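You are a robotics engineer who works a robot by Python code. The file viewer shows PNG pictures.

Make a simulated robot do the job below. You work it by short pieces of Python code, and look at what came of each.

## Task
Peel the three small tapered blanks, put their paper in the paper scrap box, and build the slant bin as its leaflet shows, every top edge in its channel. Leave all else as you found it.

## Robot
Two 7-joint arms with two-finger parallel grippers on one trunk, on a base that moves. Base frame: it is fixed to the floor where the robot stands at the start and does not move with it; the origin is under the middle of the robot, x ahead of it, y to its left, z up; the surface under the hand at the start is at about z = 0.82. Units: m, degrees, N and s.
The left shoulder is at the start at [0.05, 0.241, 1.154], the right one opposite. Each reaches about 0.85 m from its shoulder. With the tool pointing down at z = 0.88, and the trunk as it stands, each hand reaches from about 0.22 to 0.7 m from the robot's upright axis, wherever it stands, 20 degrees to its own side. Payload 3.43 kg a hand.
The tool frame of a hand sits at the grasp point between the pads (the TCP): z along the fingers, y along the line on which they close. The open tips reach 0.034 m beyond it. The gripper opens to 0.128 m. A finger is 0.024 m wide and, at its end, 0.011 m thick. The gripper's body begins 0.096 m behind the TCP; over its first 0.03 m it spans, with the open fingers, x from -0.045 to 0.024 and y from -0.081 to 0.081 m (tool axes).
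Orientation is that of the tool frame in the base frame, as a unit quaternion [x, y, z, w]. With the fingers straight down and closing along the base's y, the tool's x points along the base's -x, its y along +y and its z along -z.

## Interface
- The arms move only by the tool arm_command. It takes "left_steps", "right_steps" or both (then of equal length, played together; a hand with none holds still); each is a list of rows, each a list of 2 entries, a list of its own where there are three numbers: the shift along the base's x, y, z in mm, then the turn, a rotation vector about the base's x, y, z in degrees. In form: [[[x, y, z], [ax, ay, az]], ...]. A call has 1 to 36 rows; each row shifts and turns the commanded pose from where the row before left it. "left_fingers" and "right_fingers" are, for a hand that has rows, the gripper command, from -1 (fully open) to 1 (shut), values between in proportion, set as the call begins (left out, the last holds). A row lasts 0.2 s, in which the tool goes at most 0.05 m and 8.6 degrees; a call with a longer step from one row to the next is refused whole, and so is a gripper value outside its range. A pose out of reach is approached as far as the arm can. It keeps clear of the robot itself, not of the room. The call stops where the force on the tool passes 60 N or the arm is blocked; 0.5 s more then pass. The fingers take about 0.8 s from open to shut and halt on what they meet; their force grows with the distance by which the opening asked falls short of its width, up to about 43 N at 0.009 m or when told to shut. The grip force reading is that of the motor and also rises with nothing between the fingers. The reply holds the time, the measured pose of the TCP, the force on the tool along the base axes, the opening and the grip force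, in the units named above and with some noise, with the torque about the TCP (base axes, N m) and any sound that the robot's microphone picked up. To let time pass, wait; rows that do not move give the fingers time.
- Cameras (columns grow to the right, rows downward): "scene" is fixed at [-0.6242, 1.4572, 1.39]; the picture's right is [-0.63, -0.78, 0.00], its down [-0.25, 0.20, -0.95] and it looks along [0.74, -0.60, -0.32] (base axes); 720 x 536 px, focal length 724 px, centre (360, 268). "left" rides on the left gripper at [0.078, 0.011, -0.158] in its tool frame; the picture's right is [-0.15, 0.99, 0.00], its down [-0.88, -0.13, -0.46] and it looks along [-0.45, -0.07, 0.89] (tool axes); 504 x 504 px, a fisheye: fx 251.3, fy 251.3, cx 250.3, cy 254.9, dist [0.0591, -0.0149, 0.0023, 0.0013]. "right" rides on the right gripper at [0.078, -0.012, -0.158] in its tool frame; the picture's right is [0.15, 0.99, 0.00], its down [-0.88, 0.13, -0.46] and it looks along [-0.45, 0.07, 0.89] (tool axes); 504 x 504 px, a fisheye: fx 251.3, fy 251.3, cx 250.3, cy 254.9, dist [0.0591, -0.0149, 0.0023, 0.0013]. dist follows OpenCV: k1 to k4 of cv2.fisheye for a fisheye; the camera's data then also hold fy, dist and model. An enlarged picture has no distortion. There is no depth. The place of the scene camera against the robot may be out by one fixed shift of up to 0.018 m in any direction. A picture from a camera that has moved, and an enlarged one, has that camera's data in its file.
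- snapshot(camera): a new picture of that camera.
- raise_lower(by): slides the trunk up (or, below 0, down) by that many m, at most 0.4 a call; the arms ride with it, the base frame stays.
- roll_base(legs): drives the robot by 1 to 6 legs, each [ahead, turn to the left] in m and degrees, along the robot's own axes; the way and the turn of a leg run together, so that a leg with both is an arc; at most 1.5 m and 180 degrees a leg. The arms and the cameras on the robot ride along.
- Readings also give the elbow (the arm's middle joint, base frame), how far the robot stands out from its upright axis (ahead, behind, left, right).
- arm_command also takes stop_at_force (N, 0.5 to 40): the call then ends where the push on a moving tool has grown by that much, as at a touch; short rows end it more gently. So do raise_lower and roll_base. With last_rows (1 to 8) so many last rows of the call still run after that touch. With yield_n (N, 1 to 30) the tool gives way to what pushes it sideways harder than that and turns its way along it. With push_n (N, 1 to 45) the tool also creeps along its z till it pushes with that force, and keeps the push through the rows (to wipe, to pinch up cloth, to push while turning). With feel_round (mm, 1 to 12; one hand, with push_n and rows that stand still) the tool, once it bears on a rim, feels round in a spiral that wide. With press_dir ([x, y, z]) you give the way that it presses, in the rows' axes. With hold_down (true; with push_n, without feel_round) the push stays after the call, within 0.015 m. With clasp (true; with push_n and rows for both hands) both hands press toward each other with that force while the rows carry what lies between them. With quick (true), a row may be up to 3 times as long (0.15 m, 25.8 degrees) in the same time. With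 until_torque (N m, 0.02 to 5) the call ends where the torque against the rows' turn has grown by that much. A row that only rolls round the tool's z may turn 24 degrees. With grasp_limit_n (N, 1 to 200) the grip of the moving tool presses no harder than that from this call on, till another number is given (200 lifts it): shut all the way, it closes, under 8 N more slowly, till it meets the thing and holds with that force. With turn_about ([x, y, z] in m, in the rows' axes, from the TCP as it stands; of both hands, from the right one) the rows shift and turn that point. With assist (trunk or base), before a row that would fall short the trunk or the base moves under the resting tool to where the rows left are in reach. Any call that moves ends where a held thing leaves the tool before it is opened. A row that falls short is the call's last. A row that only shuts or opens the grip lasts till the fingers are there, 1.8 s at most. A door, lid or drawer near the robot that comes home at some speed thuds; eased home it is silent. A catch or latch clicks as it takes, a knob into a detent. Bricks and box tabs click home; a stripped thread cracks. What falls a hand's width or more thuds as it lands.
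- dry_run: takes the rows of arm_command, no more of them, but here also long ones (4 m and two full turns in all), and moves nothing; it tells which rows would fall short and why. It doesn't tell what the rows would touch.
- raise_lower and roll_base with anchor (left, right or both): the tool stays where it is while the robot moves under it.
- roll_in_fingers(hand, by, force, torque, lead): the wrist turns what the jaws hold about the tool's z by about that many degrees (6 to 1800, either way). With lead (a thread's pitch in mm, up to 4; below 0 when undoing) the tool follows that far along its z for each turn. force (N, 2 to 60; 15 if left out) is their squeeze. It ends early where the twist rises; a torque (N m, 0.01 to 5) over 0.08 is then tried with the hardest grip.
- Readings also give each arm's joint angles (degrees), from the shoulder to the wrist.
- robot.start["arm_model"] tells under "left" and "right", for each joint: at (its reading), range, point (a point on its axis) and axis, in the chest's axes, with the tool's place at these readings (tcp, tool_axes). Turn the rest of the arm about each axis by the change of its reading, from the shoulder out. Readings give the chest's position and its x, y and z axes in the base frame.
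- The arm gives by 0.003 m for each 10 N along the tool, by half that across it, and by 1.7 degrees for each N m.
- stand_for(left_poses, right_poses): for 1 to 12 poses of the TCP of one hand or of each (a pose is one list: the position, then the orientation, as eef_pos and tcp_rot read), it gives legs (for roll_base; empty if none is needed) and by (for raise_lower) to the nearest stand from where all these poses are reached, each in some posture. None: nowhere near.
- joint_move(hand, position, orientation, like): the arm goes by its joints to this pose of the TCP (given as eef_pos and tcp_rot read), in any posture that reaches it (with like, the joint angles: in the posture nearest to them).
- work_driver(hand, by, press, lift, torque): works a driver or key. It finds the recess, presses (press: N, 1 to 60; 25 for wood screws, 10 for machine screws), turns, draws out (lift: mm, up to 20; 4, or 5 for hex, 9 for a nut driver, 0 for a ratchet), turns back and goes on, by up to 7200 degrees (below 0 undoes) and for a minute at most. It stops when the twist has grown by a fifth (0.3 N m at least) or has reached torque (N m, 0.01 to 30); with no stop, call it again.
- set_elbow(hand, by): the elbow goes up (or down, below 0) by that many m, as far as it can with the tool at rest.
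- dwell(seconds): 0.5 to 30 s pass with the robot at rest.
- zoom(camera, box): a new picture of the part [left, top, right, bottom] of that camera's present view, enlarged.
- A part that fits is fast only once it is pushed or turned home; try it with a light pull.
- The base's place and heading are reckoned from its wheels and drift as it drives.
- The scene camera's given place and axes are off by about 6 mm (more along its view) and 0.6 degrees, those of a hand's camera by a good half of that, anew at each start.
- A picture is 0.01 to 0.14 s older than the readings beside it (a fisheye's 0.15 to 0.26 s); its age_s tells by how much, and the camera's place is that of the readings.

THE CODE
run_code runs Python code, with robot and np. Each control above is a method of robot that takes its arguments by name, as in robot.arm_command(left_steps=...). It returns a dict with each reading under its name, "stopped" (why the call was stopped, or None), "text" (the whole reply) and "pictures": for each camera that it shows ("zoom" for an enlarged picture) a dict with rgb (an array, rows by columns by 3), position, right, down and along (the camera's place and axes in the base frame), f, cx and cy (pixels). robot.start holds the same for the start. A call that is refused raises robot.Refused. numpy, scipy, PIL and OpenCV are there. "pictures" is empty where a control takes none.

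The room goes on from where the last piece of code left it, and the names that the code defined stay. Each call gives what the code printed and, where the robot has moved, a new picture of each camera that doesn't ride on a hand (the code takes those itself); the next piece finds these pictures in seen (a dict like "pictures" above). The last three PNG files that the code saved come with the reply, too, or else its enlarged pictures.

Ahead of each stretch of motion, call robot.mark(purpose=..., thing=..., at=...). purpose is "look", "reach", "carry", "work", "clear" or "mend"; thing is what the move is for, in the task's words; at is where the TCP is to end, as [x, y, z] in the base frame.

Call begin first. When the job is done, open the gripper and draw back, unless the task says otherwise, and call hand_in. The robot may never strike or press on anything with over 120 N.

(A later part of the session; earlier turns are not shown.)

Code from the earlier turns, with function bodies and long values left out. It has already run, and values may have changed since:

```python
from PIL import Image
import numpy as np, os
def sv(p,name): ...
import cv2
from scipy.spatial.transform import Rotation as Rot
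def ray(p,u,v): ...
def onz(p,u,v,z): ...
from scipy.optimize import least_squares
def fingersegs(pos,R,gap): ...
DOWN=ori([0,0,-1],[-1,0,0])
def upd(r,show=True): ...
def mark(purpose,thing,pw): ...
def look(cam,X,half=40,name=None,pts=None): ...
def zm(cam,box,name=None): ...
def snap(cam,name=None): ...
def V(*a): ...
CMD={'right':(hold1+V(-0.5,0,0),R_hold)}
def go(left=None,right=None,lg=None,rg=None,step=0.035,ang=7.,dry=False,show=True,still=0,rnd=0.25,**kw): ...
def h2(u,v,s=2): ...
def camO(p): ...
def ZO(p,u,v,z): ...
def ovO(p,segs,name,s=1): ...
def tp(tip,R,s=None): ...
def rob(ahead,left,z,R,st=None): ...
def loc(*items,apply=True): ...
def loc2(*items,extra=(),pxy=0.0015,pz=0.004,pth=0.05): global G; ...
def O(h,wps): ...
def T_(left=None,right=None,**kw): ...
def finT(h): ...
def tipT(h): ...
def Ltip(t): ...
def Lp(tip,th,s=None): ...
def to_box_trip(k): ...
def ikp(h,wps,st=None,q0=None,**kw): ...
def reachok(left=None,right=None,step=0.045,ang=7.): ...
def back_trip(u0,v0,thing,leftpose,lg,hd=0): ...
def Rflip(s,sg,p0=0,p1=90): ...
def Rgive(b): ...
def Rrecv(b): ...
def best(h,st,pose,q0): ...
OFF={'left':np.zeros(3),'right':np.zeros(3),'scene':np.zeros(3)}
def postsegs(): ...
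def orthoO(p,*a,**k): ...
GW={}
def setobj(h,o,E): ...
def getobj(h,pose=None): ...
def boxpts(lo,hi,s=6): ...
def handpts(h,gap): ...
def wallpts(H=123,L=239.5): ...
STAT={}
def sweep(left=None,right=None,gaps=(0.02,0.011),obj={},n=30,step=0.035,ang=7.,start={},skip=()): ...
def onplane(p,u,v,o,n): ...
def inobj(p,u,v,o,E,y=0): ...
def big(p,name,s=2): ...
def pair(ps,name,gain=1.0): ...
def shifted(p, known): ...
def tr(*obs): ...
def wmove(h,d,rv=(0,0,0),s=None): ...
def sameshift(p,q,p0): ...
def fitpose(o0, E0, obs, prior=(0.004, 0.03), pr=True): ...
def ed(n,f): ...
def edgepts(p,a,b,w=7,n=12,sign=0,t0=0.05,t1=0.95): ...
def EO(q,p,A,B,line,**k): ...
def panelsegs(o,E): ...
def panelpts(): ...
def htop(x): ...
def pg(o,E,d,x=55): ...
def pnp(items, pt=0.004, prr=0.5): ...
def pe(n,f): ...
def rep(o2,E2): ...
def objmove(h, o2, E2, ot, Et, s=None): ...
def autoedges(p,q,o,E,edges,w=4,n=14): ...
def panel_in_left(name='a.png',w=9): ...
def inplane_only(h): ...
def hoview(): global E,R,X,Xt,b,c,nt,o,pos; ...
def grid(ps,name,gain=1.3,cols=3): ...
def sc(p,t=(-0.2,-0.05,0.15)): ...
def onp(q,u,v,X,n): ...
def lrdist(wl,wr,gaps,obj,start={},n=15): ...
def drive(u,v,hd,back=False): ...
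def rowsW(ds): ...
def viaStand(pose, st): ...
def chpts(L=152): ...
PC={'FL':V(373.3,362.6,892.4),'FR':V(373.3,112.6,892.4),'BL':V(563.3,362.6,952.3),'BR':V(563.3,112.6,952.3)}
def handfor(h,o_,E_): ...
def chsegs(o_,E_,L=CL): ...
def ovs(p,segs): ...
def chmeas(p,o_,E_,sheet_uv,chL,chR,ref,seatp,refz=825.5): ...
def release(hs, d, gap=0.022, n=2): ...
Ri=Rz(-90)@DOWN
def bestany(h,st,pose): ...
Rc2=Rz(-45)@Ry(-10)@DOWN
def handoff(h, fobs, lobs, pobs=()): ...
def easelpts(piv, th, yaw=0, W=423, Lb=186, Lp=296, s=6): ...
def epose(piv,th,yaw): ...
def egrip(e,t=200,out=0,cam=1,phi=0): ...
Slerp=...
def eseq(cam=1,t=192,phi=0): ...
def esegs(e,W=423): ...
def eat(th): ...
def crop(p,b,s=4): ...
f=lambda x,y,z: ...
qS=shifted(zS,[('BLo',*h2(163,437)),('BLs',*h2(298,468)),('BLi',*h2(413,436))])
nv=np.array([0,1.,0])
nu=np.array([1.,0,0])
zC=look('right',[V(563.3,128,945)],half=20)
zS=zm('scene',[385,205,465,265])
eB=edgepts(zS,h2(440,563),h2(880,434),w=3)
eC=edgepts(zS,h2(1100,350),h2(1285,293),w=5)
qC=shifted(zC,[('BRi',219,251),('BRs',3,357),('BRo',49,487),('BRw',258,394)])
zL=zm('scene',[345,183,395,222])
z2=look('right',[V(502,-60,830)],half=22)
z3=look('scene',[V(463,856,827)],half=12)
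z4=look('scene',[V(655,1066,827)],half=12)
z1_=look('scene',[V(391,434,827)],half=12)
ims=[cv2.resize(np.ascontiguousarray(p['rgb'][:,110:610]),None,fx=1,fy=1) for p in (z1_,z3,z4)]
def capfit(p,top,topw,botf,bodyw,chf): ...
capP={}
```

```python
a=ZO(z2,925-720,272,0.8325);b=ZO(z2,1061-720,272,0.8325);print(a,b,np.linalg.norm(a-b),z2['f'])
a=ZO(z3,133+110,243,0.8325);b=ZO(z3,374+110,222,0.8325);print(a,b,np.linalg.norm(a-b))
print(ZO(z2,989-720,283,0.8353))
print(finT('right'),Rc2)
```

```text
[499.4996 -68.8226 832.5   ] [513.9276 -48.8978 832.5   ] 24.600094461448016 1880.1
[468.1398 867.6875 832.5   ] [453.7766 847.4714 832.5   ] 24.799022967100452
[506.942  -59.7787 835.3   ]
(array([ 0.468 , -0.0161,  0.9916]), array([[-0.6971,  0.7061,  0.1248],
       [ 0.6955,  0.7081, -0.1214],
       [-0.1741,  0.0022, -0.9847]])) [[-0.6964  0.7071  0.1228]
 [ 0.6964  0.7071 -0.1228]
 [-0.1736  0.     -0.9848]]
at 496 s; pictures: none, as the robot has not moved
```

```python
STAT['chB']=boxpts((559,131,932),(568,344,946))
capW={1:V(388.5,433.7,819),2:V(504.3,-60.2,819),3:V(460.6,858.2,819),4:V(654.6,1066.3,819)}
p0,R0=finT('left')
sl=Slerp([0,1],Rot.from_matrix([Ri,DOWN]))
hl=tp(capW[4]*1000+np.array([0,0,38]),DOWN,0.02);hr=tp(capW[2]*1000+np.array([0,0,38])-Rc2[:,2]*0+np.array([-4,4,0]),Rc2,0.02)
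wl=[(p0+V(0,0,55),Ri),(V(570,480,1030),sl(0.25).as_matrix()),(V(620,850,985),sl(0.8).as_matrix()),(hl[0]+V(-4,-15,45),DOWN),hl]
wr=[hr]
print(STAT['damper'].min(0),STAT['damper'].max(0))
sweep(left=wl,right=wr,gaps=(0.042,0.042),n=100,start={'left':(p0+V(0,0,20),Ri)})
CMD.pop('left',None)
reachok(left=O('left',wl),right=O('right',wr));_=ikp('left',wl);_=ikp('right',wr)
pr=snap('right');orthoO(pr,0.42,0.68,-0.2,0.08,0.822,3000,'a.png',0.02)
```

```text
[ 0.56  -0.137  0.819] [ 0.6   -0.097  1.005]
{('left', 'BL'): (36, 17), ('left', 'back'): (16, 0), ('left', 'pM'): (22, 0), ('left', 'chM'): (23, 0), ('left', 'chB'): (21, 0), ('left', 'pL'): (49, 16), ('left', 'chL'): (56, 15), ('right', 'damper'): (49, 99), ('right', 'table'): (36, 99), ('left', 'pins'): (45, 82), ('right', 'BR'): (76, 99), ('left', 'table'): (38, 99)}
every row is in reach
left [ 92.  11. -84.  73.  90. -97.   4.] err 0.000 elbow [0.57 0.56 1.23] wrist [0.57 0.26 1.27]
left [ 91.  52. -82. 116.  95. -97.  28.] err 0.000 elbow [0.58 0.78 1.23] wrist [0.57 0.48 1.27]
left [ 83. 112. -85. 112.  92. -88.  14.] err 0.000 elbow [0.35 0.99 1.23] wrist [0.62 0.85 1.22]
left [ 83. 110. -96.  71.  96. -79.  -8.] err 0.000 elbow [0.36 0.99 1.23] wrist [0.65 1.05 1.17]
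left [  84.  106. -106.   64.  101.  -71.  -13.] err 0.000 elbow [0.38 0.98 1.22] wrist [0.65 1.07 1.13]
right [  78.   35.  -87.   65. -104.   75. -135.] err 0.000 elbow [0.17 0.   1.16] wrist [ 0.47 -0.02  1.12]
at 496 s; pictures: scene, a.png
```

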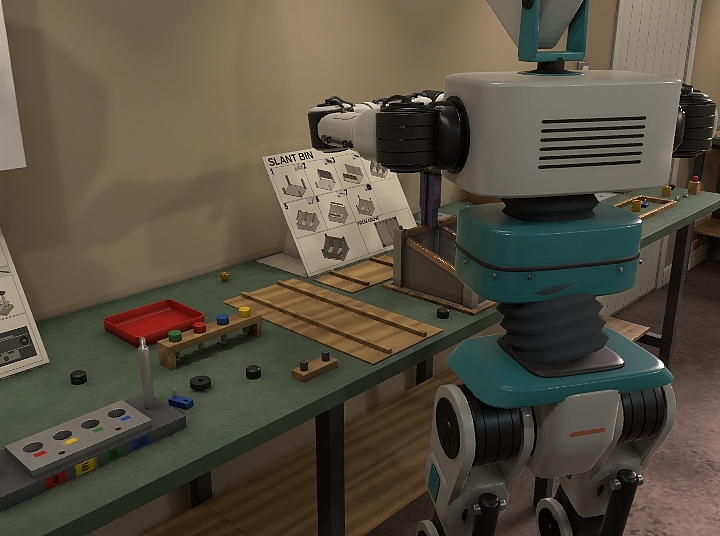

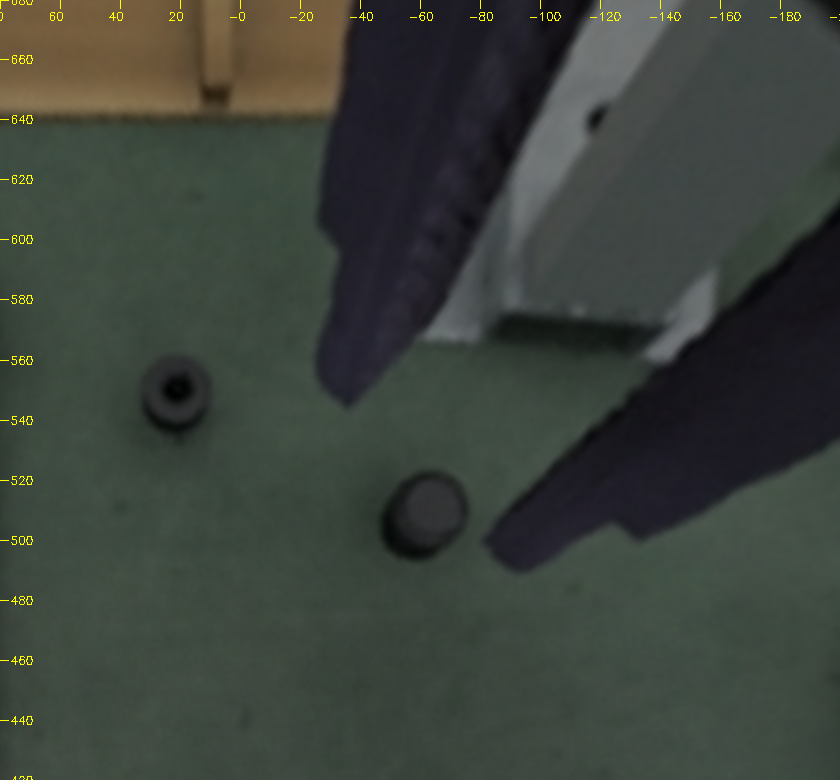

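```python
mark('clear','back channel',p0+V(0,0,55))
release(['left'],(0,0,3),gap=0.042,n=2);CMD.pop('left',None)
mark('reach','caps for the two back posts',capW[4]+V(0,0,38))
T_(left=wl,right=wr,rg=0.042,still=2)
zl=look('left',[capW[4]+V(0,0,12)],half=35);zr=look('right',[capW[2]+V(0,0,12)],half=35)
def capsegs(o,E=np.eye(3)):
    a=np.linspace(0,2*np.pi,25);c=np.stack([np.cos(a),np.sin(a),0*a],1)
    return [o+(c*r+np.array([0,0,z]))/1000@E.T for r,z in ((12.35,0),(12.35,13.7),(8.8,16.3))]
pair([zl,ovs(zl,capsegs(capW[4])),zr],'a.png',1.5)
zT=zm('scene',[40,325,120,392]);ovO(zT,fingersegs(*finT('left'),0.042),'b.png',1)
```

```text
t 502.3 stopped: None
  * left_mean force [-0.08, 0.1, -0.23]
  * right_mean force [0.05, 0.04, -0.44]
  * left joints allow a turn about the tool's z of [160.0, -180.0]
  * right joints allow a turn about the tool's z of [310.0, -30.0]
  left W [ 655.7801 1069.4317  892.9   ] z [ 0.008  0.001 -1.   ] F [ 0.6848 -0.1453 -0.4   ] gap 0.0422 gf 0.0 q [79.6, 106.2, -103.2, 63.8, 103.4, -70.4, -13.9] elb [0.38 0.98 1.22]
  right W [498.9719 -52.2472 890.    ] z [ 0.126 -0.122 -0.984] F [-0.0475 -0.7055  0.    ] gap 0.0421 gf 0.1 q [78.1, 34.2, -86.4, 63.5, -104.5, 75.5, -135.8] elb [0.17 0.   1.16]
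   left fin [ 655.6 1066.7  891.4] err [ 1.2 -2.2  1. ] [-0.03 -0.27 -0.28]
   right fin [498.8 -53.  888.1] err [ 2.9 -1.3 -1.8] [-0.07 -0.11  0.28]
at 502 s; pictures: scene, a.png, b.png
```

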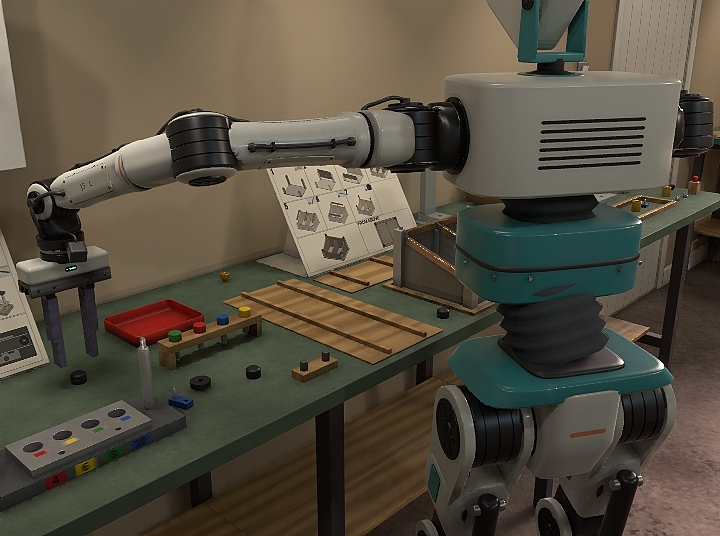

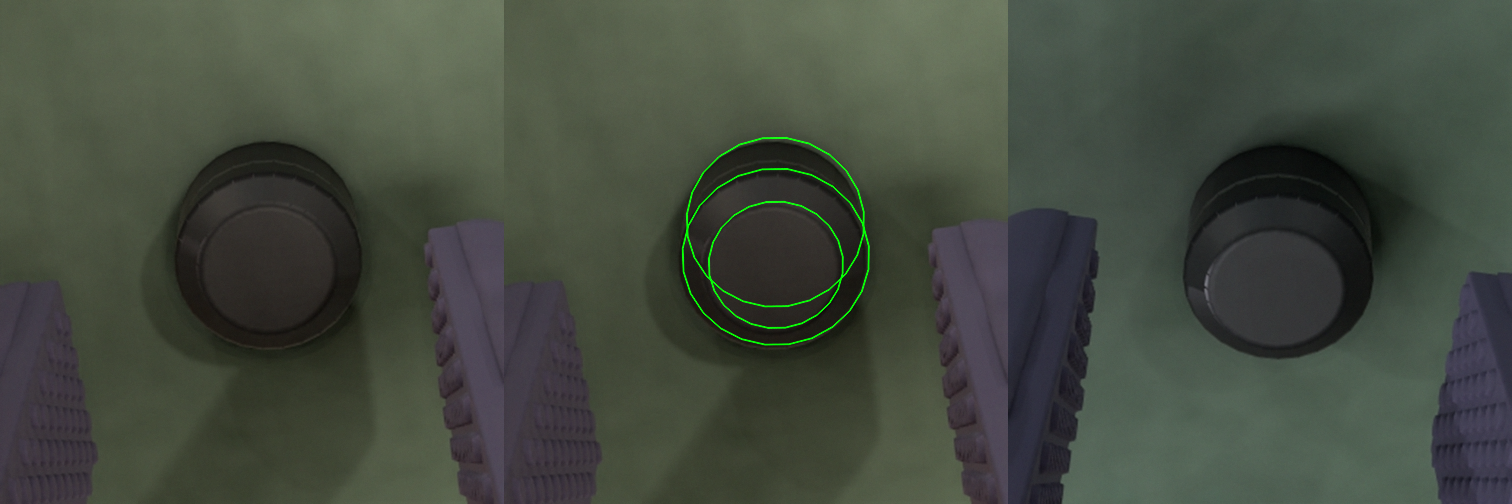

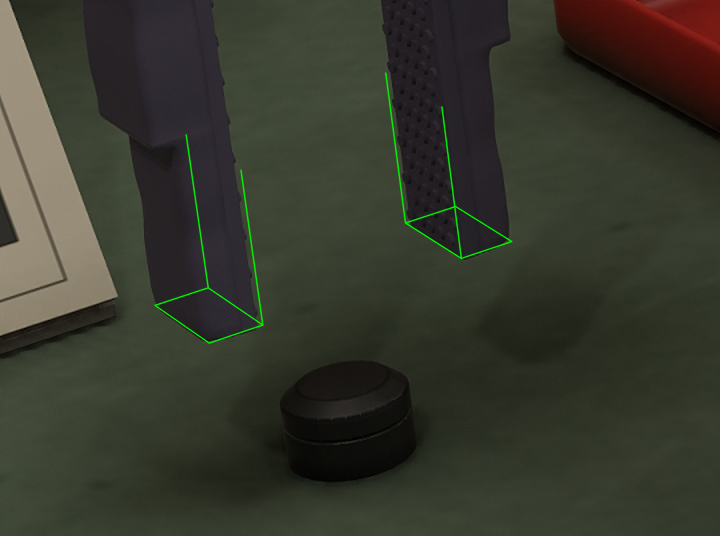

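```python
cl=ZO(zl,268,269,0.8353);cr=ZO(zr,1276-1008,288,0.8353)
print(cl,cr)
print('w',np.linalg.norm(ZO(zl,175,262,0.8327)-ZO(zl,362,262,0.8327)),np.linalg.norm(ZO(zr,1184-1008,278,0.8327)-ZO(zr,1374-1008,278,0.8327)))
print(finT('left')[0],finT('right')[0],OFF)
pr=snap('right');big(pr,'a.png',2)
```

```text
[ 655.017  1065.7857  835.3   ] [507.5975 -60.0484 835.3   ]
w 24.708141637355535 24.758791738249865
[0.6558 1.0641 0.892 ] [ 0.4991 -0.0534  0.8887] {'left': array([ 0.0001, -0.0026,  0.0006]), 'right': array([ 0.0002, -0.0003,  0.0006]), 'scene': array([0., 0., 0.])}
at 502 s; pictures: a.png
```

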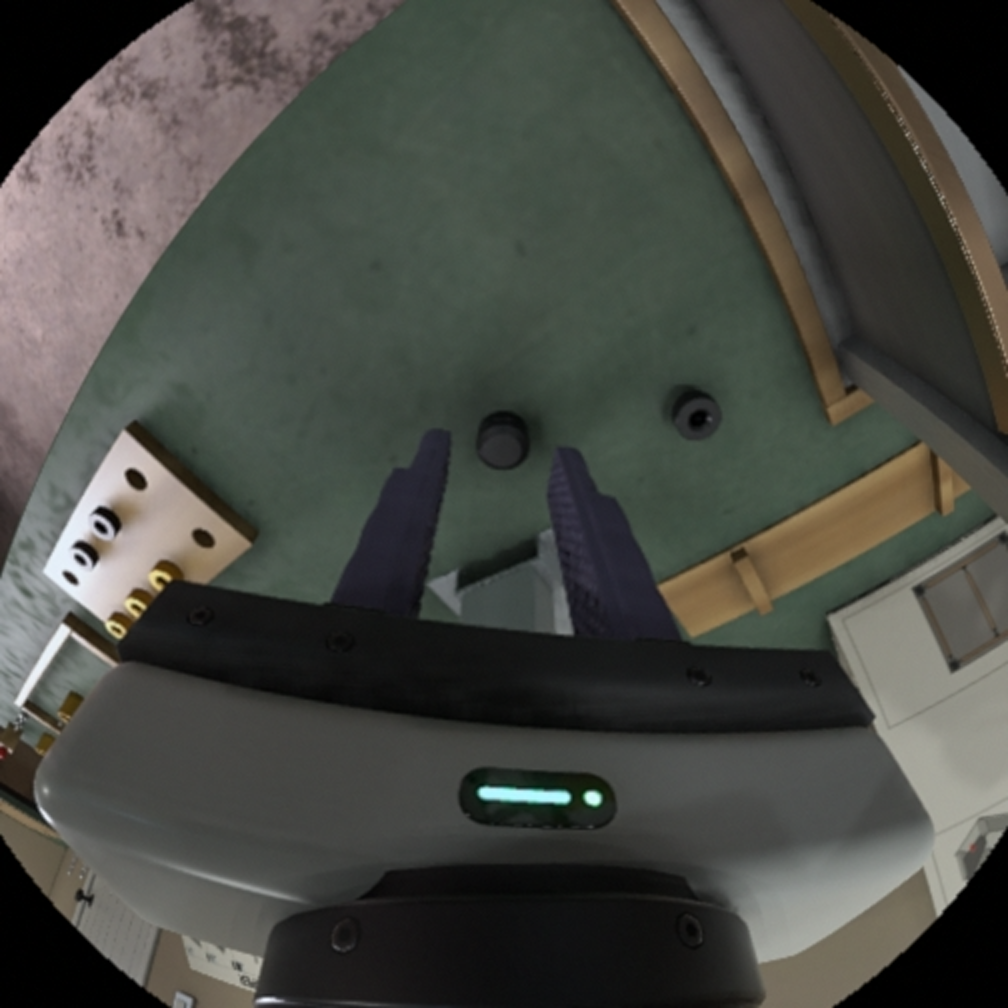

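```python
CMD.clear()
wl=[tp((655,1065.8,823.5),DOWN,0.02)];wr=[tp((508,-60.4,825),Rc2,0.02)]
T_(left=wl,right=wr,still=1)
r=upd(robot.arm_command(left_steps=[[[0,0,0],[0,0,0]]],right_steps=[[[0,0,0],[0,0,0]]],left_fingers=1.,right_fingers=1.))
robot.dwell(seconds=0.5) if False else None
zl=look('left',[capW[4]+V(0,0,12)],half=35);zr=look('right',[capW[2]+V(3,0,12)],half=35)
zT=zm('scene',[55,345,115,392])
pair([zl,zr],'a.png',1.6);sv(zT,'b.png')
```

```text
t 503.1 stopped: None
  * left joints allow a turn about the tool's z of [150.0, -190.0]
  * right joints allow a turn about the tool's z of [320.0, -30.0]
  left W [ 654.4728 1070.0157  858.1   ] z [ 0.004  0.002 -1.   ] F [-0.7826  0.166   0.5   ] gap 0.0422 gf 0.1 q [79.5, 103.3, -111.1, 60.9, 108.9, -63.9, -15.7] elb [0.4  0.98 1.22]
  right W [503.3205 -54.3965 859.1   ] z [ 0.125 -0.122 -0.985] F [ 0.1393  0.1749 -0.1   ] gap 0.0421 gf 0.1 q [75.4, 32.0, -87.0, 59.1, -105.1, 72.2, -137.4] elb [0.18 0.01 1.15]
   left fin [ 654.6 1068.3  857.5] err [-0.3 -0.   0.6] [-0.07 -0.26  0.12]
   right fin [502.9 -55.  856.9] err [-0.7  0.9 -1. ] [-0.01 -0.04  0.18]
t 504.1 stopped: None
  * left_mean force [-0.13, -0.12, 0.08]
  * right_mean force [0.02, -0.08, 0.2]
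  * left joints allow a turn about the tool's z of [150.0, -190.0]
  * right joints allow a turn about the tool's z of [320.0, -30.0]
  left W [ 653.0885 1070.7183  859.    ] z [ 0.006  0.001 -1.   ] F [-0.8181  0.4803 -0.4   ] gap 0.0242 gf 43.1 q [79.4, 103.4, -111.0, 60.9, 108.9, -64.0, -15.8] elb [0.4  0.98 1.22]
  right W [503.2582 -54.69   859.5   ] z [ 0.123 -0.124 -0.985] F [-0.3765 -0.329  -0.8   ] gap 0.0234 gf 42.6 q [75.5, 32.0, -87.0, 59.1, -105.2, 72.2, -137.0] elb [0.18 0.01 1.15]
at 504 s; pictures: scene, a.png, b.png
```

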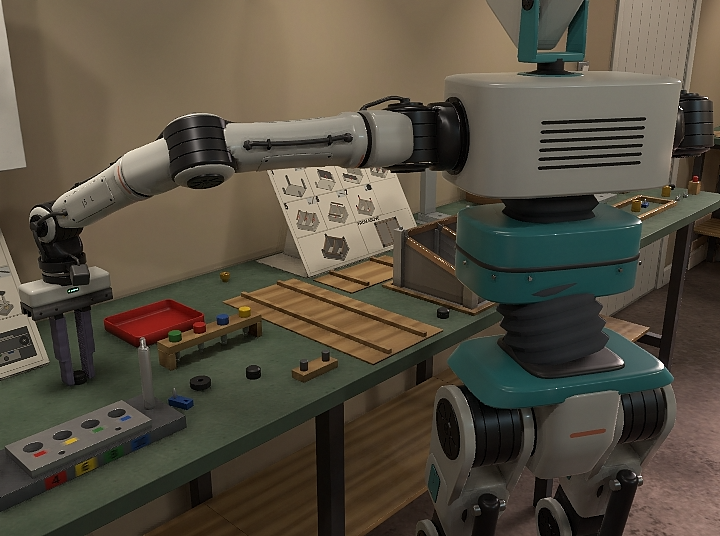

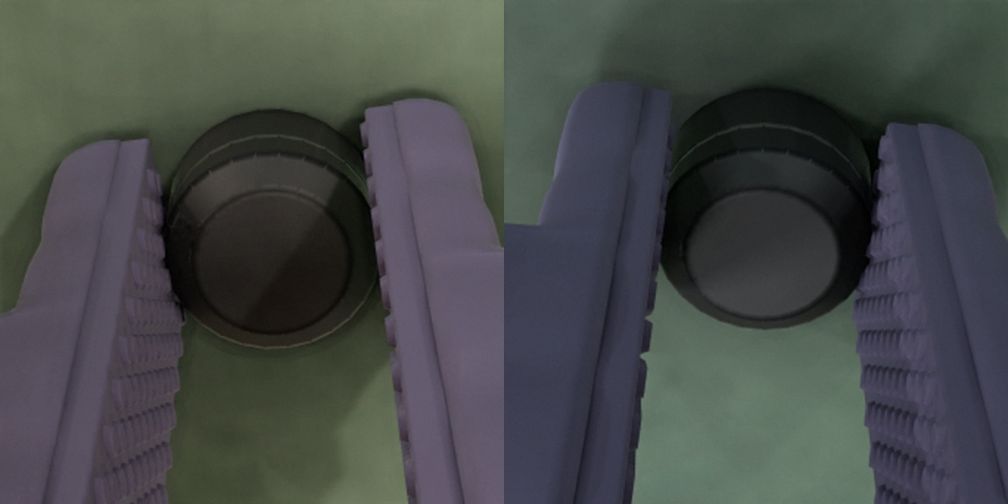

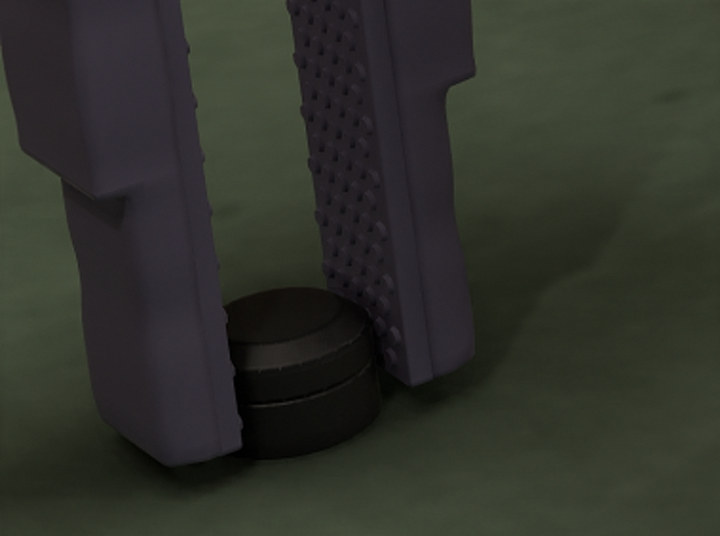

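```python
cl=ZO(zl,273,263,0.8353);cr=ZO(zr,258,254,0.8353);print(cl,cr)
setobj('left',V(cl[0],cl[1],819),np.eye(3));setobj('right',V(cr[0],cr[1],819),np.eye(3));print(GW['left'][0],GW['right'][0])
cappts=boxpts((-12,-12,0),(12,12,16),4)
PCm={k:(np.array(v) if v[0]<5 else V(*v)) for k,v in PC.items()}
I3=np.eye(3)
def caph(h,p,E=I3,s=None):
    w=handfor(h,p,E);return w+(s,) if s else w
wl=[caph('left',V(650,1055,900)),caph('left',V(610,850,960)),caph('left',V(566,450,1003)),caph('left',PCm['BL']+V(0,0,42)),caph('left',PCm['BL']+V(0,0,17),s=0.02)]
wr=[caph('right',V(503,-55,900)),caph('right',V(510,-20,990)),caph('right',PCm['BR']+V(-4,-10,45)),caph('right',PCm['BR']+V(0,0,17),s=0.02)]
sweep(left=wl,right=wr,gaps=(0.024,0.024),obj={'left':cappts,'right':cappts},n=100)
reachok(left=O('left',wl),right=O('right',wr));_=ikp('left',wl);_=ikp('right',wr)
```

```text
[ 654.6388 1066.253   835.3   ] [505.7467 -58.7423 835.3   ]
[-0.0014  0.0002  0.0399] [0.0012 0.0001 0.0381]
{('left', 'table'): (6, 0), ('left_obj', 'table'): (0, 0), ('right', 'BR'): (13, 99), ('right', 'damper'): (43, 0), ('right', 'chR'): (32, 99), ('right', 'table'): (2, 0), ('right_obj', 'damper'): (50, 0), ('right_obj', 'table'): (0, 0), ('left', 'pins'): (55, 20), ('left_obj', 'pins'): (52, 21), ('right_obj', 'BR'): (9, 99), ('right', 'pR'): (26, 99), ('right', 'back'): (25, 99), ('right_obj', 'pR'): (22, 99), ('right_obj', 'chR'): (32, 99), ('right_obj', 'back'): (23, 99), ('right', 'chB'): (25, 99), ('right_obj', 'chB'): (24, 99), ('left', 'BL'): (15, 99), ('left_obj', 'BL'): (9, 99), ('left', 'pL'): (30, 99), ('left', 'back'): (29, 99), ('left', 'chL'): (38, 99), ('left_obj', 'pL'): (22, 99), ('left_obj', 'back'): (23, 99), ('left_obj', 'chL'): (32, 99), ('left', 'chB'): (29, 99), ('left_obj', 'chB'):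 (24, 99), ('left', 'right'): (75, 99)}
every row is in reach
left [ 78. 111. -93.  71.  99. -78.  -9.] err 0.000 elbow [0.36 0.99 1.23] wrist [0.65 1.06 1.18]
left [ 77. 114. -78. 115.  95. -88.  32.] err 0.000 elbow [0.34 0.99 1.24] wrist [0.61 0.85 1.24]
left [ 94.  46. -83. 112.  96. -98.  98.] err 0.000 elbow [0.59 0.75 1.23] wrist [0.56 0.45 1.28]
left [ 92.  30. -83.  98.  93. -97. 100.] err 0.000 elbow [0.59 0.66 1.23] wrist [0.56 0.36 1.27]
left [ 89.  30. -83.  98.  89. -96. 100.] err 0.000 elbow [0.59 0.66 1.21] wrist [0.56 0.36 1.25]
right [  82.   36.  -85.   67. -103.   81. -134.] err 0.000 elbow [ 0.17 -0.    1.18] wrist [ 0.47 -0.02  1.17]
right [  91.   34.  -83.   72. -100.   91. -129.] err 0.000 elbow [0.18 0.   1.22] wrist [0.48 0.01 1.26]
right [  92.   20.  -83.   73. -100.   93. -114.] err 0.000 elbow [0.24 0.05 1.23] wrist [0.53 0.14 1.27]
right [  89.   19.  -84.   73. -102.   91. -113.] err 0.000 elbow [0.25 0.05 1.21] wrist [0.53 0.15 1.24]
at 504 s; pictures: scene
```

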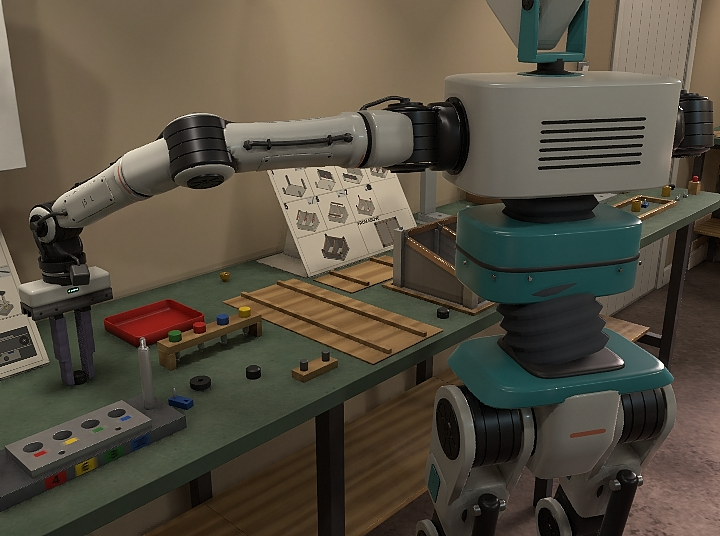

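```python
mark('carry','caps to the two back posts',wl[-1][0])
T_(left=wl,right=wr,still=2)
def capviews(pl_,pr_):
    A=look('left',[PCm[pl_]+V(0,0,12)],half=35);B=look('right',[PCm[pr_]+V(0,0,12)],half=35)
    C=look('right',[PCm[pl_]+V(0,0,14)],half=22);D=look('left',[PCm[pr_]+V(0,0,14)],half=22)
    return A,B,C,D
A,B,C,D=capviews('BL','BR');zS=look('scene',[PCm['BL']+V(0,0,14)],half=18)
pair([A,B],'a.png',1.4);pair([C,D],'b.png',1.4);sv(zS,'c.png')
print(getobj('left')[0],getobj('right')[0])
```

```text
t 509.6 stopped: None
  * left_mean force [-0.18, -0.02, -0.46]
  * right_mean force [-0.08, -0.27, -0.26]
  * left joints allow a turn about the tool's z of [270.0, -70.0]
  * right joints allow a turn about the tool's z of [290.0, -60.0]
  left W [ 559.4838  366.9209 1009.7   ] z [ 0.008 -0.001 -1.   ] F [ 0.1186  0.0771 -1.1   ] gap 0.0242 gf 43.4 q [83.8, 30.2, -77.9, 99.7, 85.8, -99.7, 100.0] elb [0.59 0.66 1.2 ]
  right W [ 561.2087  116.3061 1009.5   ] z [ 0.123 -0.121 -0.985] F [-0.2312  0.3557  0.    ] gap 0.0234 gf 43.6 q [89.0, 18.7, -84.9, 72.1, -101.6, 90.3, -113.3] elb [0.25 0.05 1.22]
   left fin [ 560.1  367.6 1009.7] err [-1.4  2.6  1.1] [0.06 0.05 0.09]
   right fin [ 560.   115.7 1006. ] err [ 0.8 -1.  -0.4] [0.03 0.04 0.04]
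[0.5618 0.3652 0.9704] [0.5641 0.1116 0.9689]
at 510 s; pictures: scene, a.png, b.png, c.png
```

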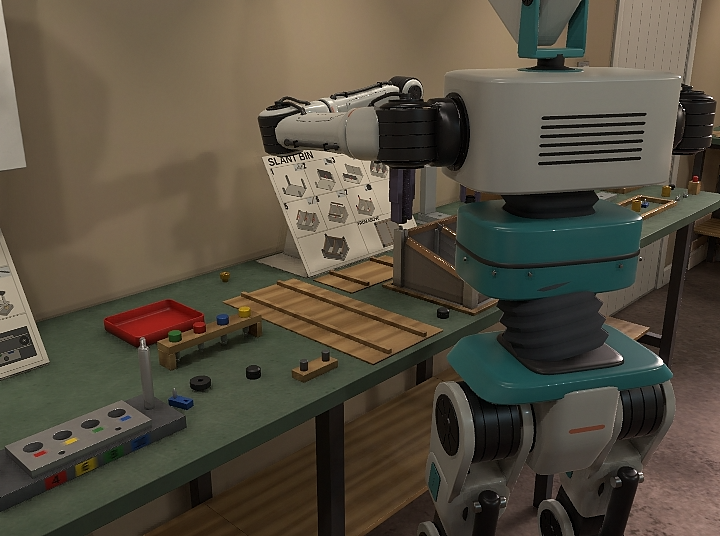

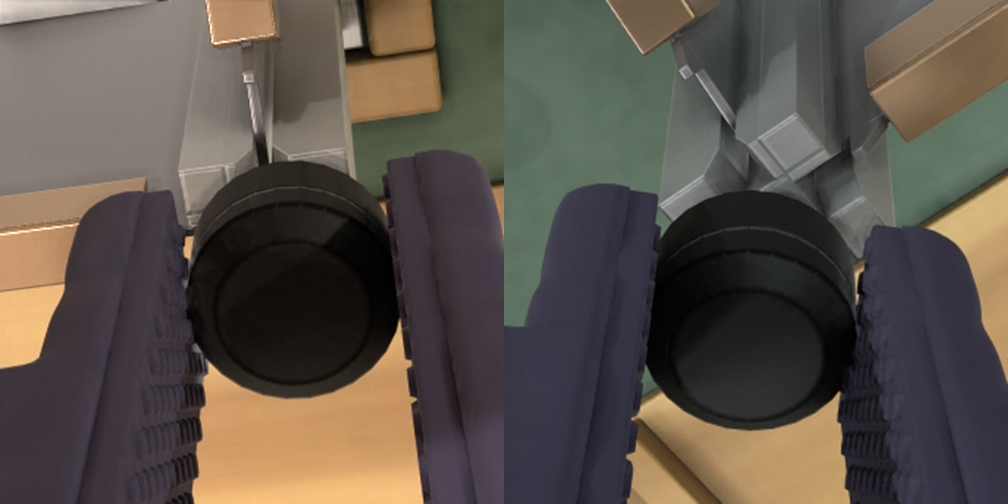

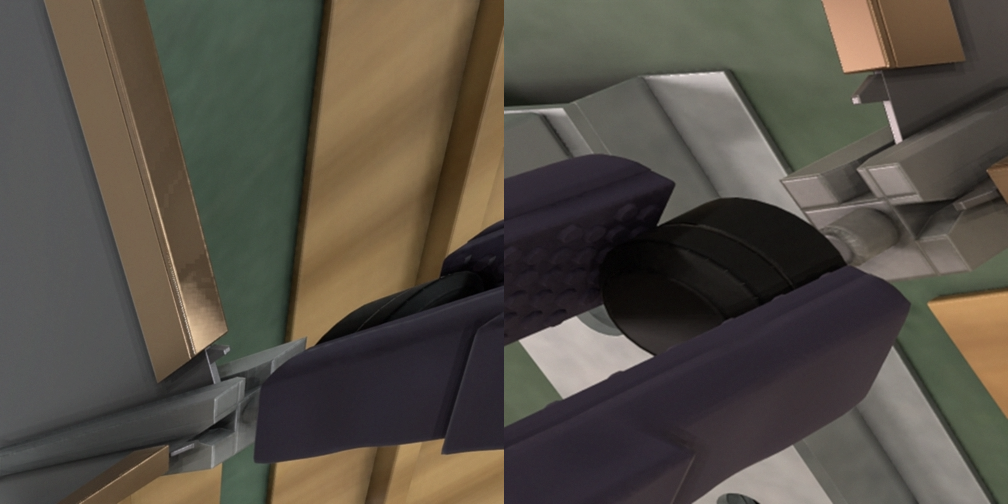

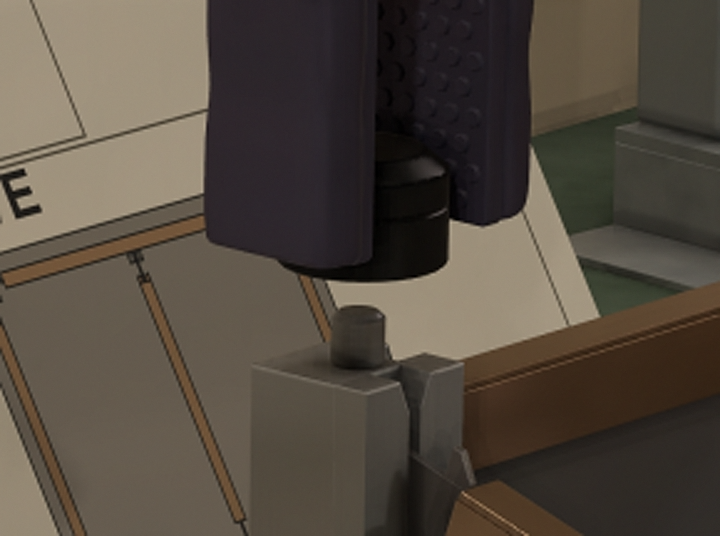

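```python
def capfit2(o0,obs,pr=True):
    # obs: (q,u,v,r,z) ray meets circle of radius r at height z (r=0: centre); z None: silhouette of the side
    rs=[(ray(q,u,v),r_,z) for q,u,v,r_,z in obs]
    def res(x):
        o=o0+x;out=[]
        for (c,d),r_,z in rs:
            if z is None:
                n=np.array([-d[1],d[0],0]);n/=np.linalg.norm(n);out.append(abs((o-c)@n)*1000-r_)
            else:
                a=o+V(0,0,z)
                if r_==0: w=a-c;out+=list((w-d*(w@d))*1000)
                else:
                    t=np.linspace(0,2*np.pi,720);P=a+np.stack([np.cos(t),np.sin(t),0*t],1)*r_/1000-c
                    X=c+d*(a[2]-c[2])/d[2];sg=np.sign(np.linalg.norm(X-a)*1000-r_)
                    out.append(sg*np.linalg.norm(P-np.outer(P@d,d),axis=1).min()*1000)
        return np.r_[out,x*1000*0.08]
    s=least_squares(res,np.zeros(3),x_scale=0.001,diff_step=None,jac='3-point')
    if pr: print('res',s.fun[:-3].round(2),'o',((o0+s.x)*1000).round(1))
    return o0+s.x
def drawq(p,q,segs): return ovs(p,[np.asarray(x)-(q['position']-camO(p)['position']) for x in segs])
qA=shifted(A,[('BLi',179,172),('BLs',346,148)])
qS=shifted(zS,[('BLo',251,365),('BLs',366,391),('BLi',463,362)])
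oL=capfit2(getobj('left')[0],[(qA,294,311,0,16.3),(qA,303,397,12.35,13.7),(qA,285,161,12.35,0),(qS,449,230,12.35,None),(qS,362,281,12.35,0)])
qB=shifted(B,[('BRi',293,113),('BRs',156,205),('BRw',390,231)])
qD=shifted(D,[('BRs',277,181),('BRi',395,164),('BRw',468,271)])
oR=capfit2(getobj('right')[0],[(qB,247,349,0,16.3),(qB,243,430,12.35,13.7),(qB,252,191,12.35,0),(qD,97,270,12.35,13.7),(qD,310,230,12.35,0),(qD,255,200,12.35,0)])
pair([drawq(A,qA,capsegs(oL)+postsegs()),drawq(B,qB,capsegs(oR)+postsegs())],'a.png',1.4)
pair([drawq(zS,qS,capsegs(oL)+postsegs()),drawq(D,qD,capsegs(oR)+postsegs())],'b.png',1.4)
print('stud scene',onp(qS,358,314,PCm['BL']*1000,nv).round(1))
```

```text
left shift [-2.63  0.79 -0.75] res [0.17 0.12]
scene shift [0.03 0.07 0.19] res [0.2  0.15 0.09]
res [ 0.17  0.19  0.06 -0.05  0.08 -0.33 -0.11] o [559.2 366.1 969.3]
right shift [-4.21 -0.11  1.77] res [0.4  0.43 0.71]
left shift [-4.63  0.74 -2.12] res [0.31 0.03 0.23]
res [ 0.24 -0.35  0.27  0.28 -0.36 -0.01 -0.2   0.34] o [560.9 111.  968.6]
stud scene [563.3 362.6 959.7]
at 510 s; pictures: a.png, b.png
```

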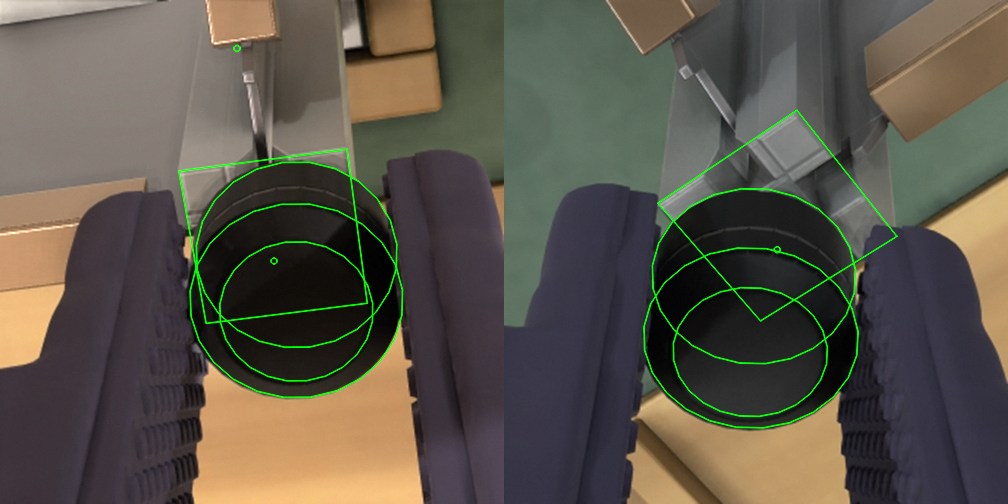

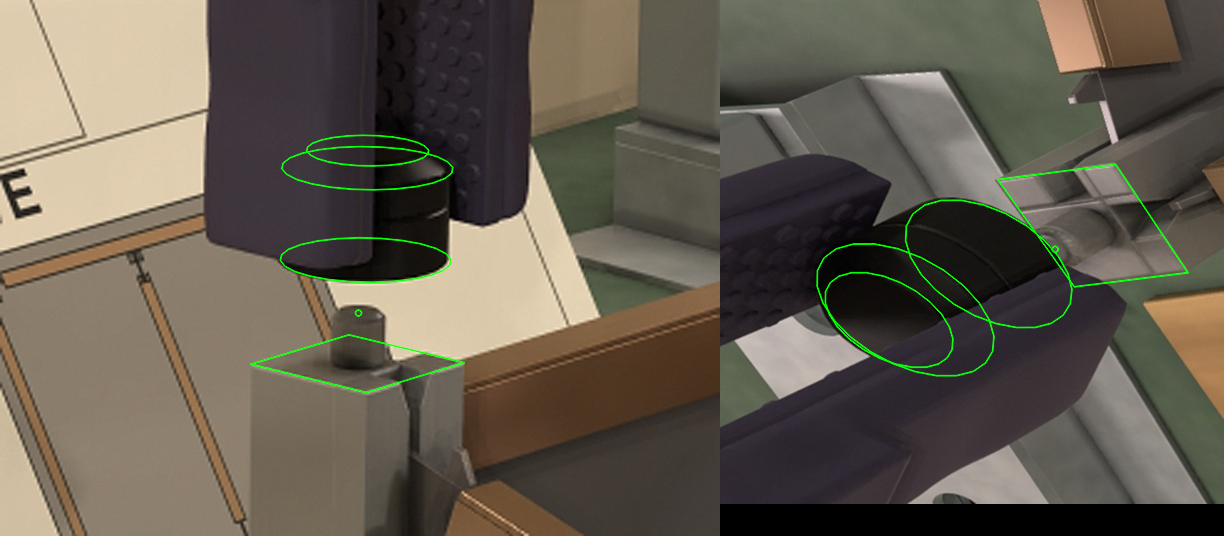

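```python
setobj('left',oL,I3);setobj('right',oR,I3)
mark('work','caps onto the back posts',handfor('left',PCm['BL'],I3)[0])
go(left=[wmove('left',(PCm['BL']+V(0,0,10)-oL)*1000)],right=[wmove('right',(PCm['BR']+V(0,0,10)-oR)*1000)],still=2)
A,B,C,D=capviews('BL','BR');zS=look('scene',[PCm['BL']+V(0,0,14)],half=18)
pair([A,B],'a.png',1.4);pair([zS,D],'b.png',1.4)
print(getobj('left')[0],getobj('right')[0])
```

```text
t 510.3 stopped: None
  * left_mean force [0.09, -0.67, -0.4]
  * right_mean force [0.14, 0.0, 0.39]
  * left joints allow a turn about the tool's z of [270.0, -70.0]
  * right joints allow a turn about the tool's z of [290.0, -60.0]
  left W [ 563.2307  365.3081 1003.8   ] z [ 0.008 -0.001 -1.   ] F [ 0.4803  0.8181 -1.    ] gap 0.0242 gf 42.6 q [83.2, 29.6, -78.4, 98.4, 84.9, -99.1, 99.2] elb [0.59 0.66 1.2 ]
  right W [ 561.7631  118.4375 1003.3   ] z [ 0.123 -0.124 -0.985] F [-0.2223 -0.5662  0.5   ] gap 0.0234 gf 43.4 q [88.6, 18.2, -85.2, 71.7, -101.9, 89.8, -113.2] elb [0.24 0.05 1.22]
   left fin [ 563.6  362.6 1002.8] err [-2.   1.1  1.2] [ 0.05 -0.05  0.02]
   right fin [560.2 118.2 999.8] err [-1.3 -0.2 -0.4] [ 0.02 -0.06 -0.08]
[0.5628 0.3611 0.9624] [0.5613 0.1134 0.9623]
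at 510 s; pictures: scene, a.png, b.png
```

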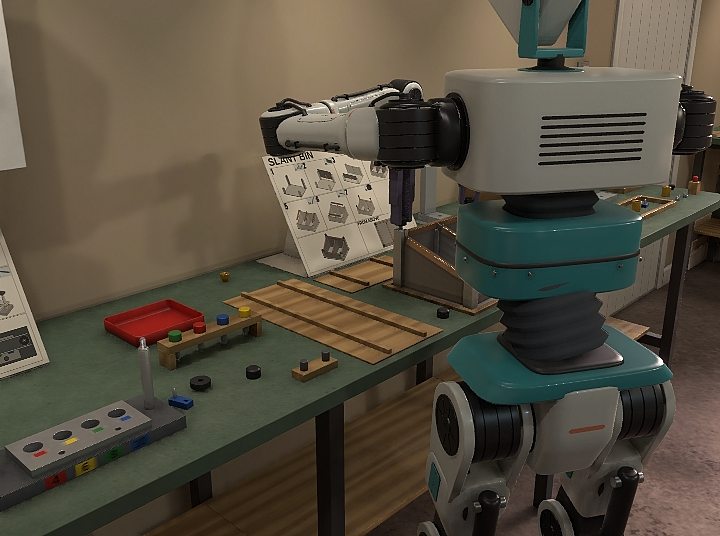

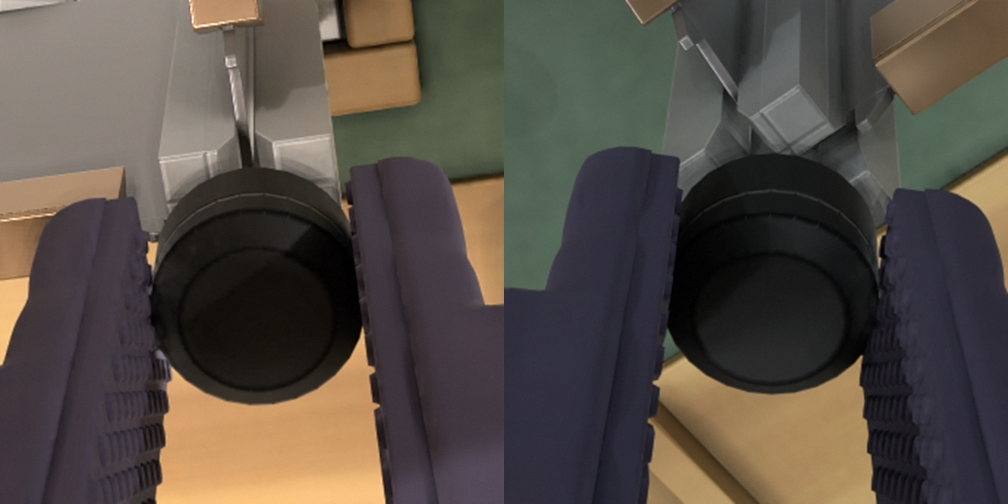

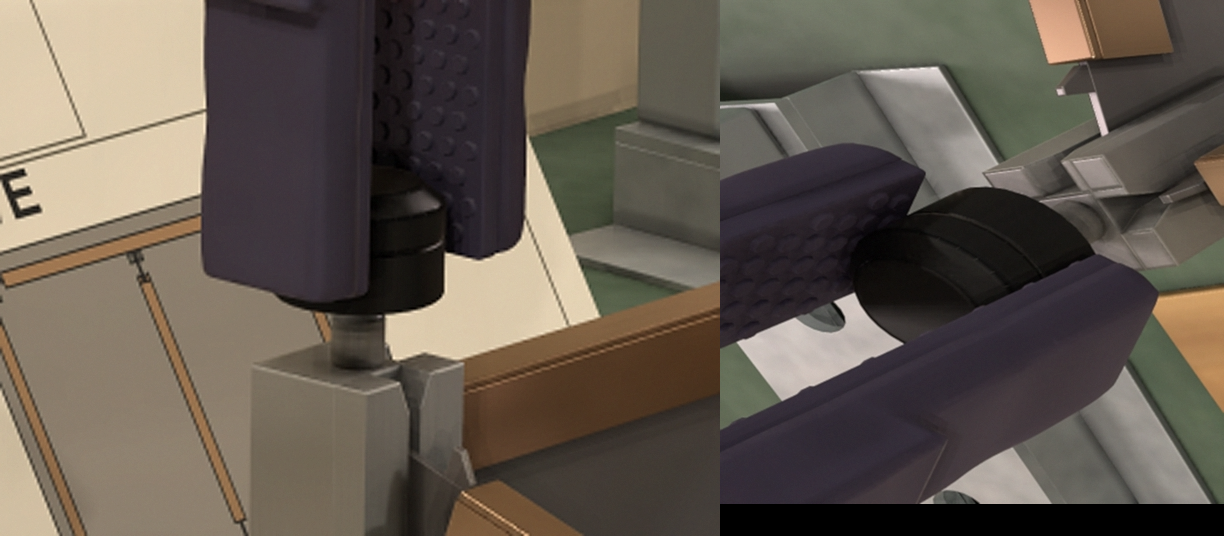

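```python
qA=shifted(A,[('BLi',159,159),('BLs',333,135)])
oL=capfit2(getobj('left')[0],[(qA,256,317,0,16.3),(qA,265,404,12.35,13.7),(qA,247,167,12.35,0),(qS,445,260,12.35,None),(qS,360,314,12.35,0)])
qB=shifted(B,[('BRi',297,86)])
qD=shifted(D,[('BRs',263,172),('BRi',385,154),('BRw',458,262)])
oR=capfit2(getobj('right')[0],[(qB,267,313,0,16.3),(qB,264,394,12.35,13.7),(qB,273,153,12.35,0),(qD,133,270,12.35,13.7),(qD,345,218,12.35,0),(qD,285,189,12.35,0)])
pair([drawq(A,qA,capsegs(oL)+postsegs()),drawq(B,qB,capsegs(oR)+postsegs())],'a.png',1.4)
pair([drawq(zS,qS,capsegs(oL)+postsegs()),drawq(D,qD,capsegs(oR)+postsegs())],'b.png',1.4)
```

```text
left shift [-1.53  2.41 -0.61] res [0.07 0.05]
res [ 0.09 -0.04  0.05  0.13 -0.03  0.06  0.02] o [563.4 362.4 963. ]
right shift [-1.59 -2.13  0.03] res [0.06]
left shift [-2.73  1.94 -1.91] res [0.43 0.18 0.43]
res [ 0.63 -0.2   0.41 -0.13 -0.21 -0.38 -0.36 -0.56] o [562.8 112.4 963.3]
at 510 s; pictures: a.png, b.png
```

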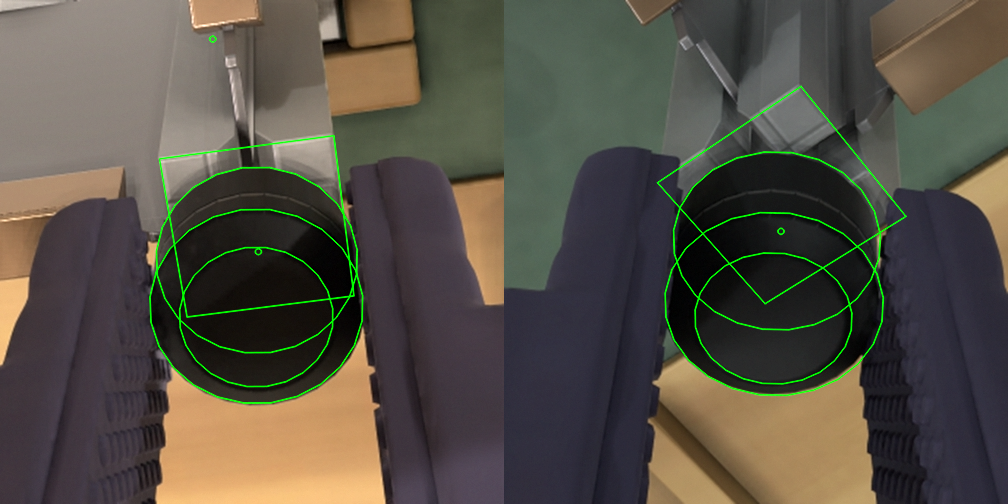

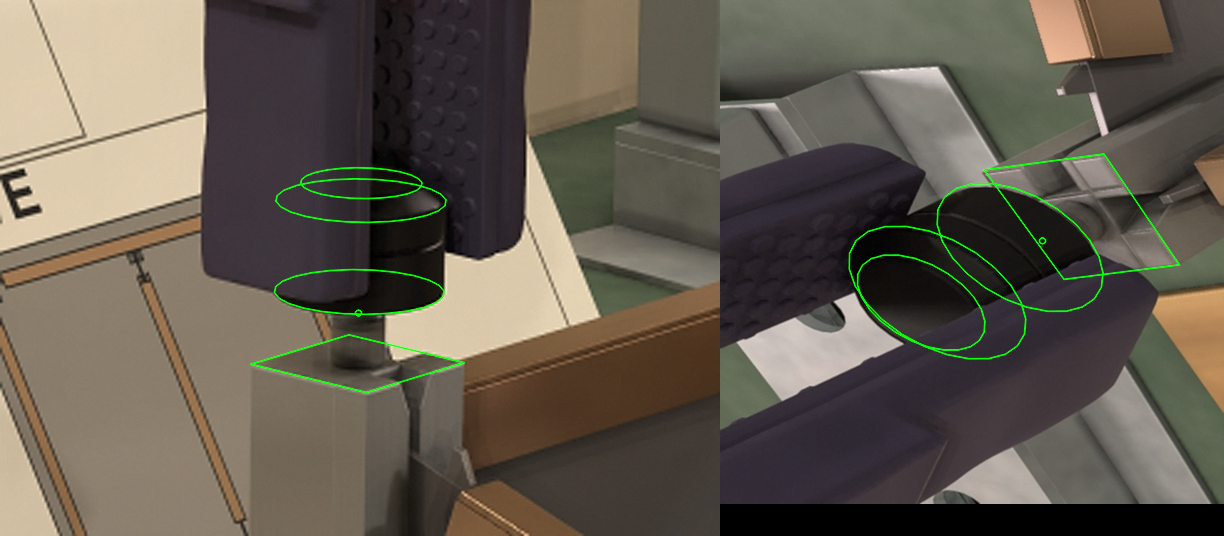

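```python
setobj('left',oL,I3);setobj('right',oR,I3)
st=[(0,0,-2.7)]*5+[(0,0,0)]
r=upd(robot.arm_command(left_steps=rowsW([(0,0.1,-2.5)]+st),right_steps=rowsW([(0.4,0.2,-2.7)]+st),stop_at_force=22));CMD.clear()
print(getobj('left')[0],getobj('right')[0],r['left_wrist_torque'],r['right_wrist_torque'])
A,B,C,D=capviews('BL','BR');zS=look('scene',[PCm['BL']+V(0,0,14)],half=18)
pair([A,B],'a.png',1.4);pair([zS,D],'b.png',1.4)
```

```text
t 512.1 stopped: None
  * left joints allow a turn about the tool's z of [270.0, -70.0]
  * right joints allow a turn about the tool's z of [300.0, -60.0]
  * heard snap, snap
  left W [564.4757 364.4307 992.8   ] z [ 0.01  -0.001 -1.   ] F [-0.2489  2.1996 10.1   ] gap 0.0242 gf 43.5 q [82.1, 29.6, -78.9, 98.2, 83.7, -98.1, 98.9] elb [0.59 0.66 1.19]
  right W [561.7038 120.0857 993.6   ] z [ 0.132 -0.128 -0.983] F [ 0.4001 -1.0049 11.1   ] gap 0.0234 gf 43.6 q [87.6, 18.2, -85.7, 71.9, -102.9, 88.6, -112.8] elb [0.25 0.05 1.21]
[0.5628 0.3628 0.9514] [0.5648 0.1135 0.9533] [0.13, 0.08, 0.0] [-0.1, 0.0, 0.01]
at 512 s; pictures: scene, a.png, b.png
```

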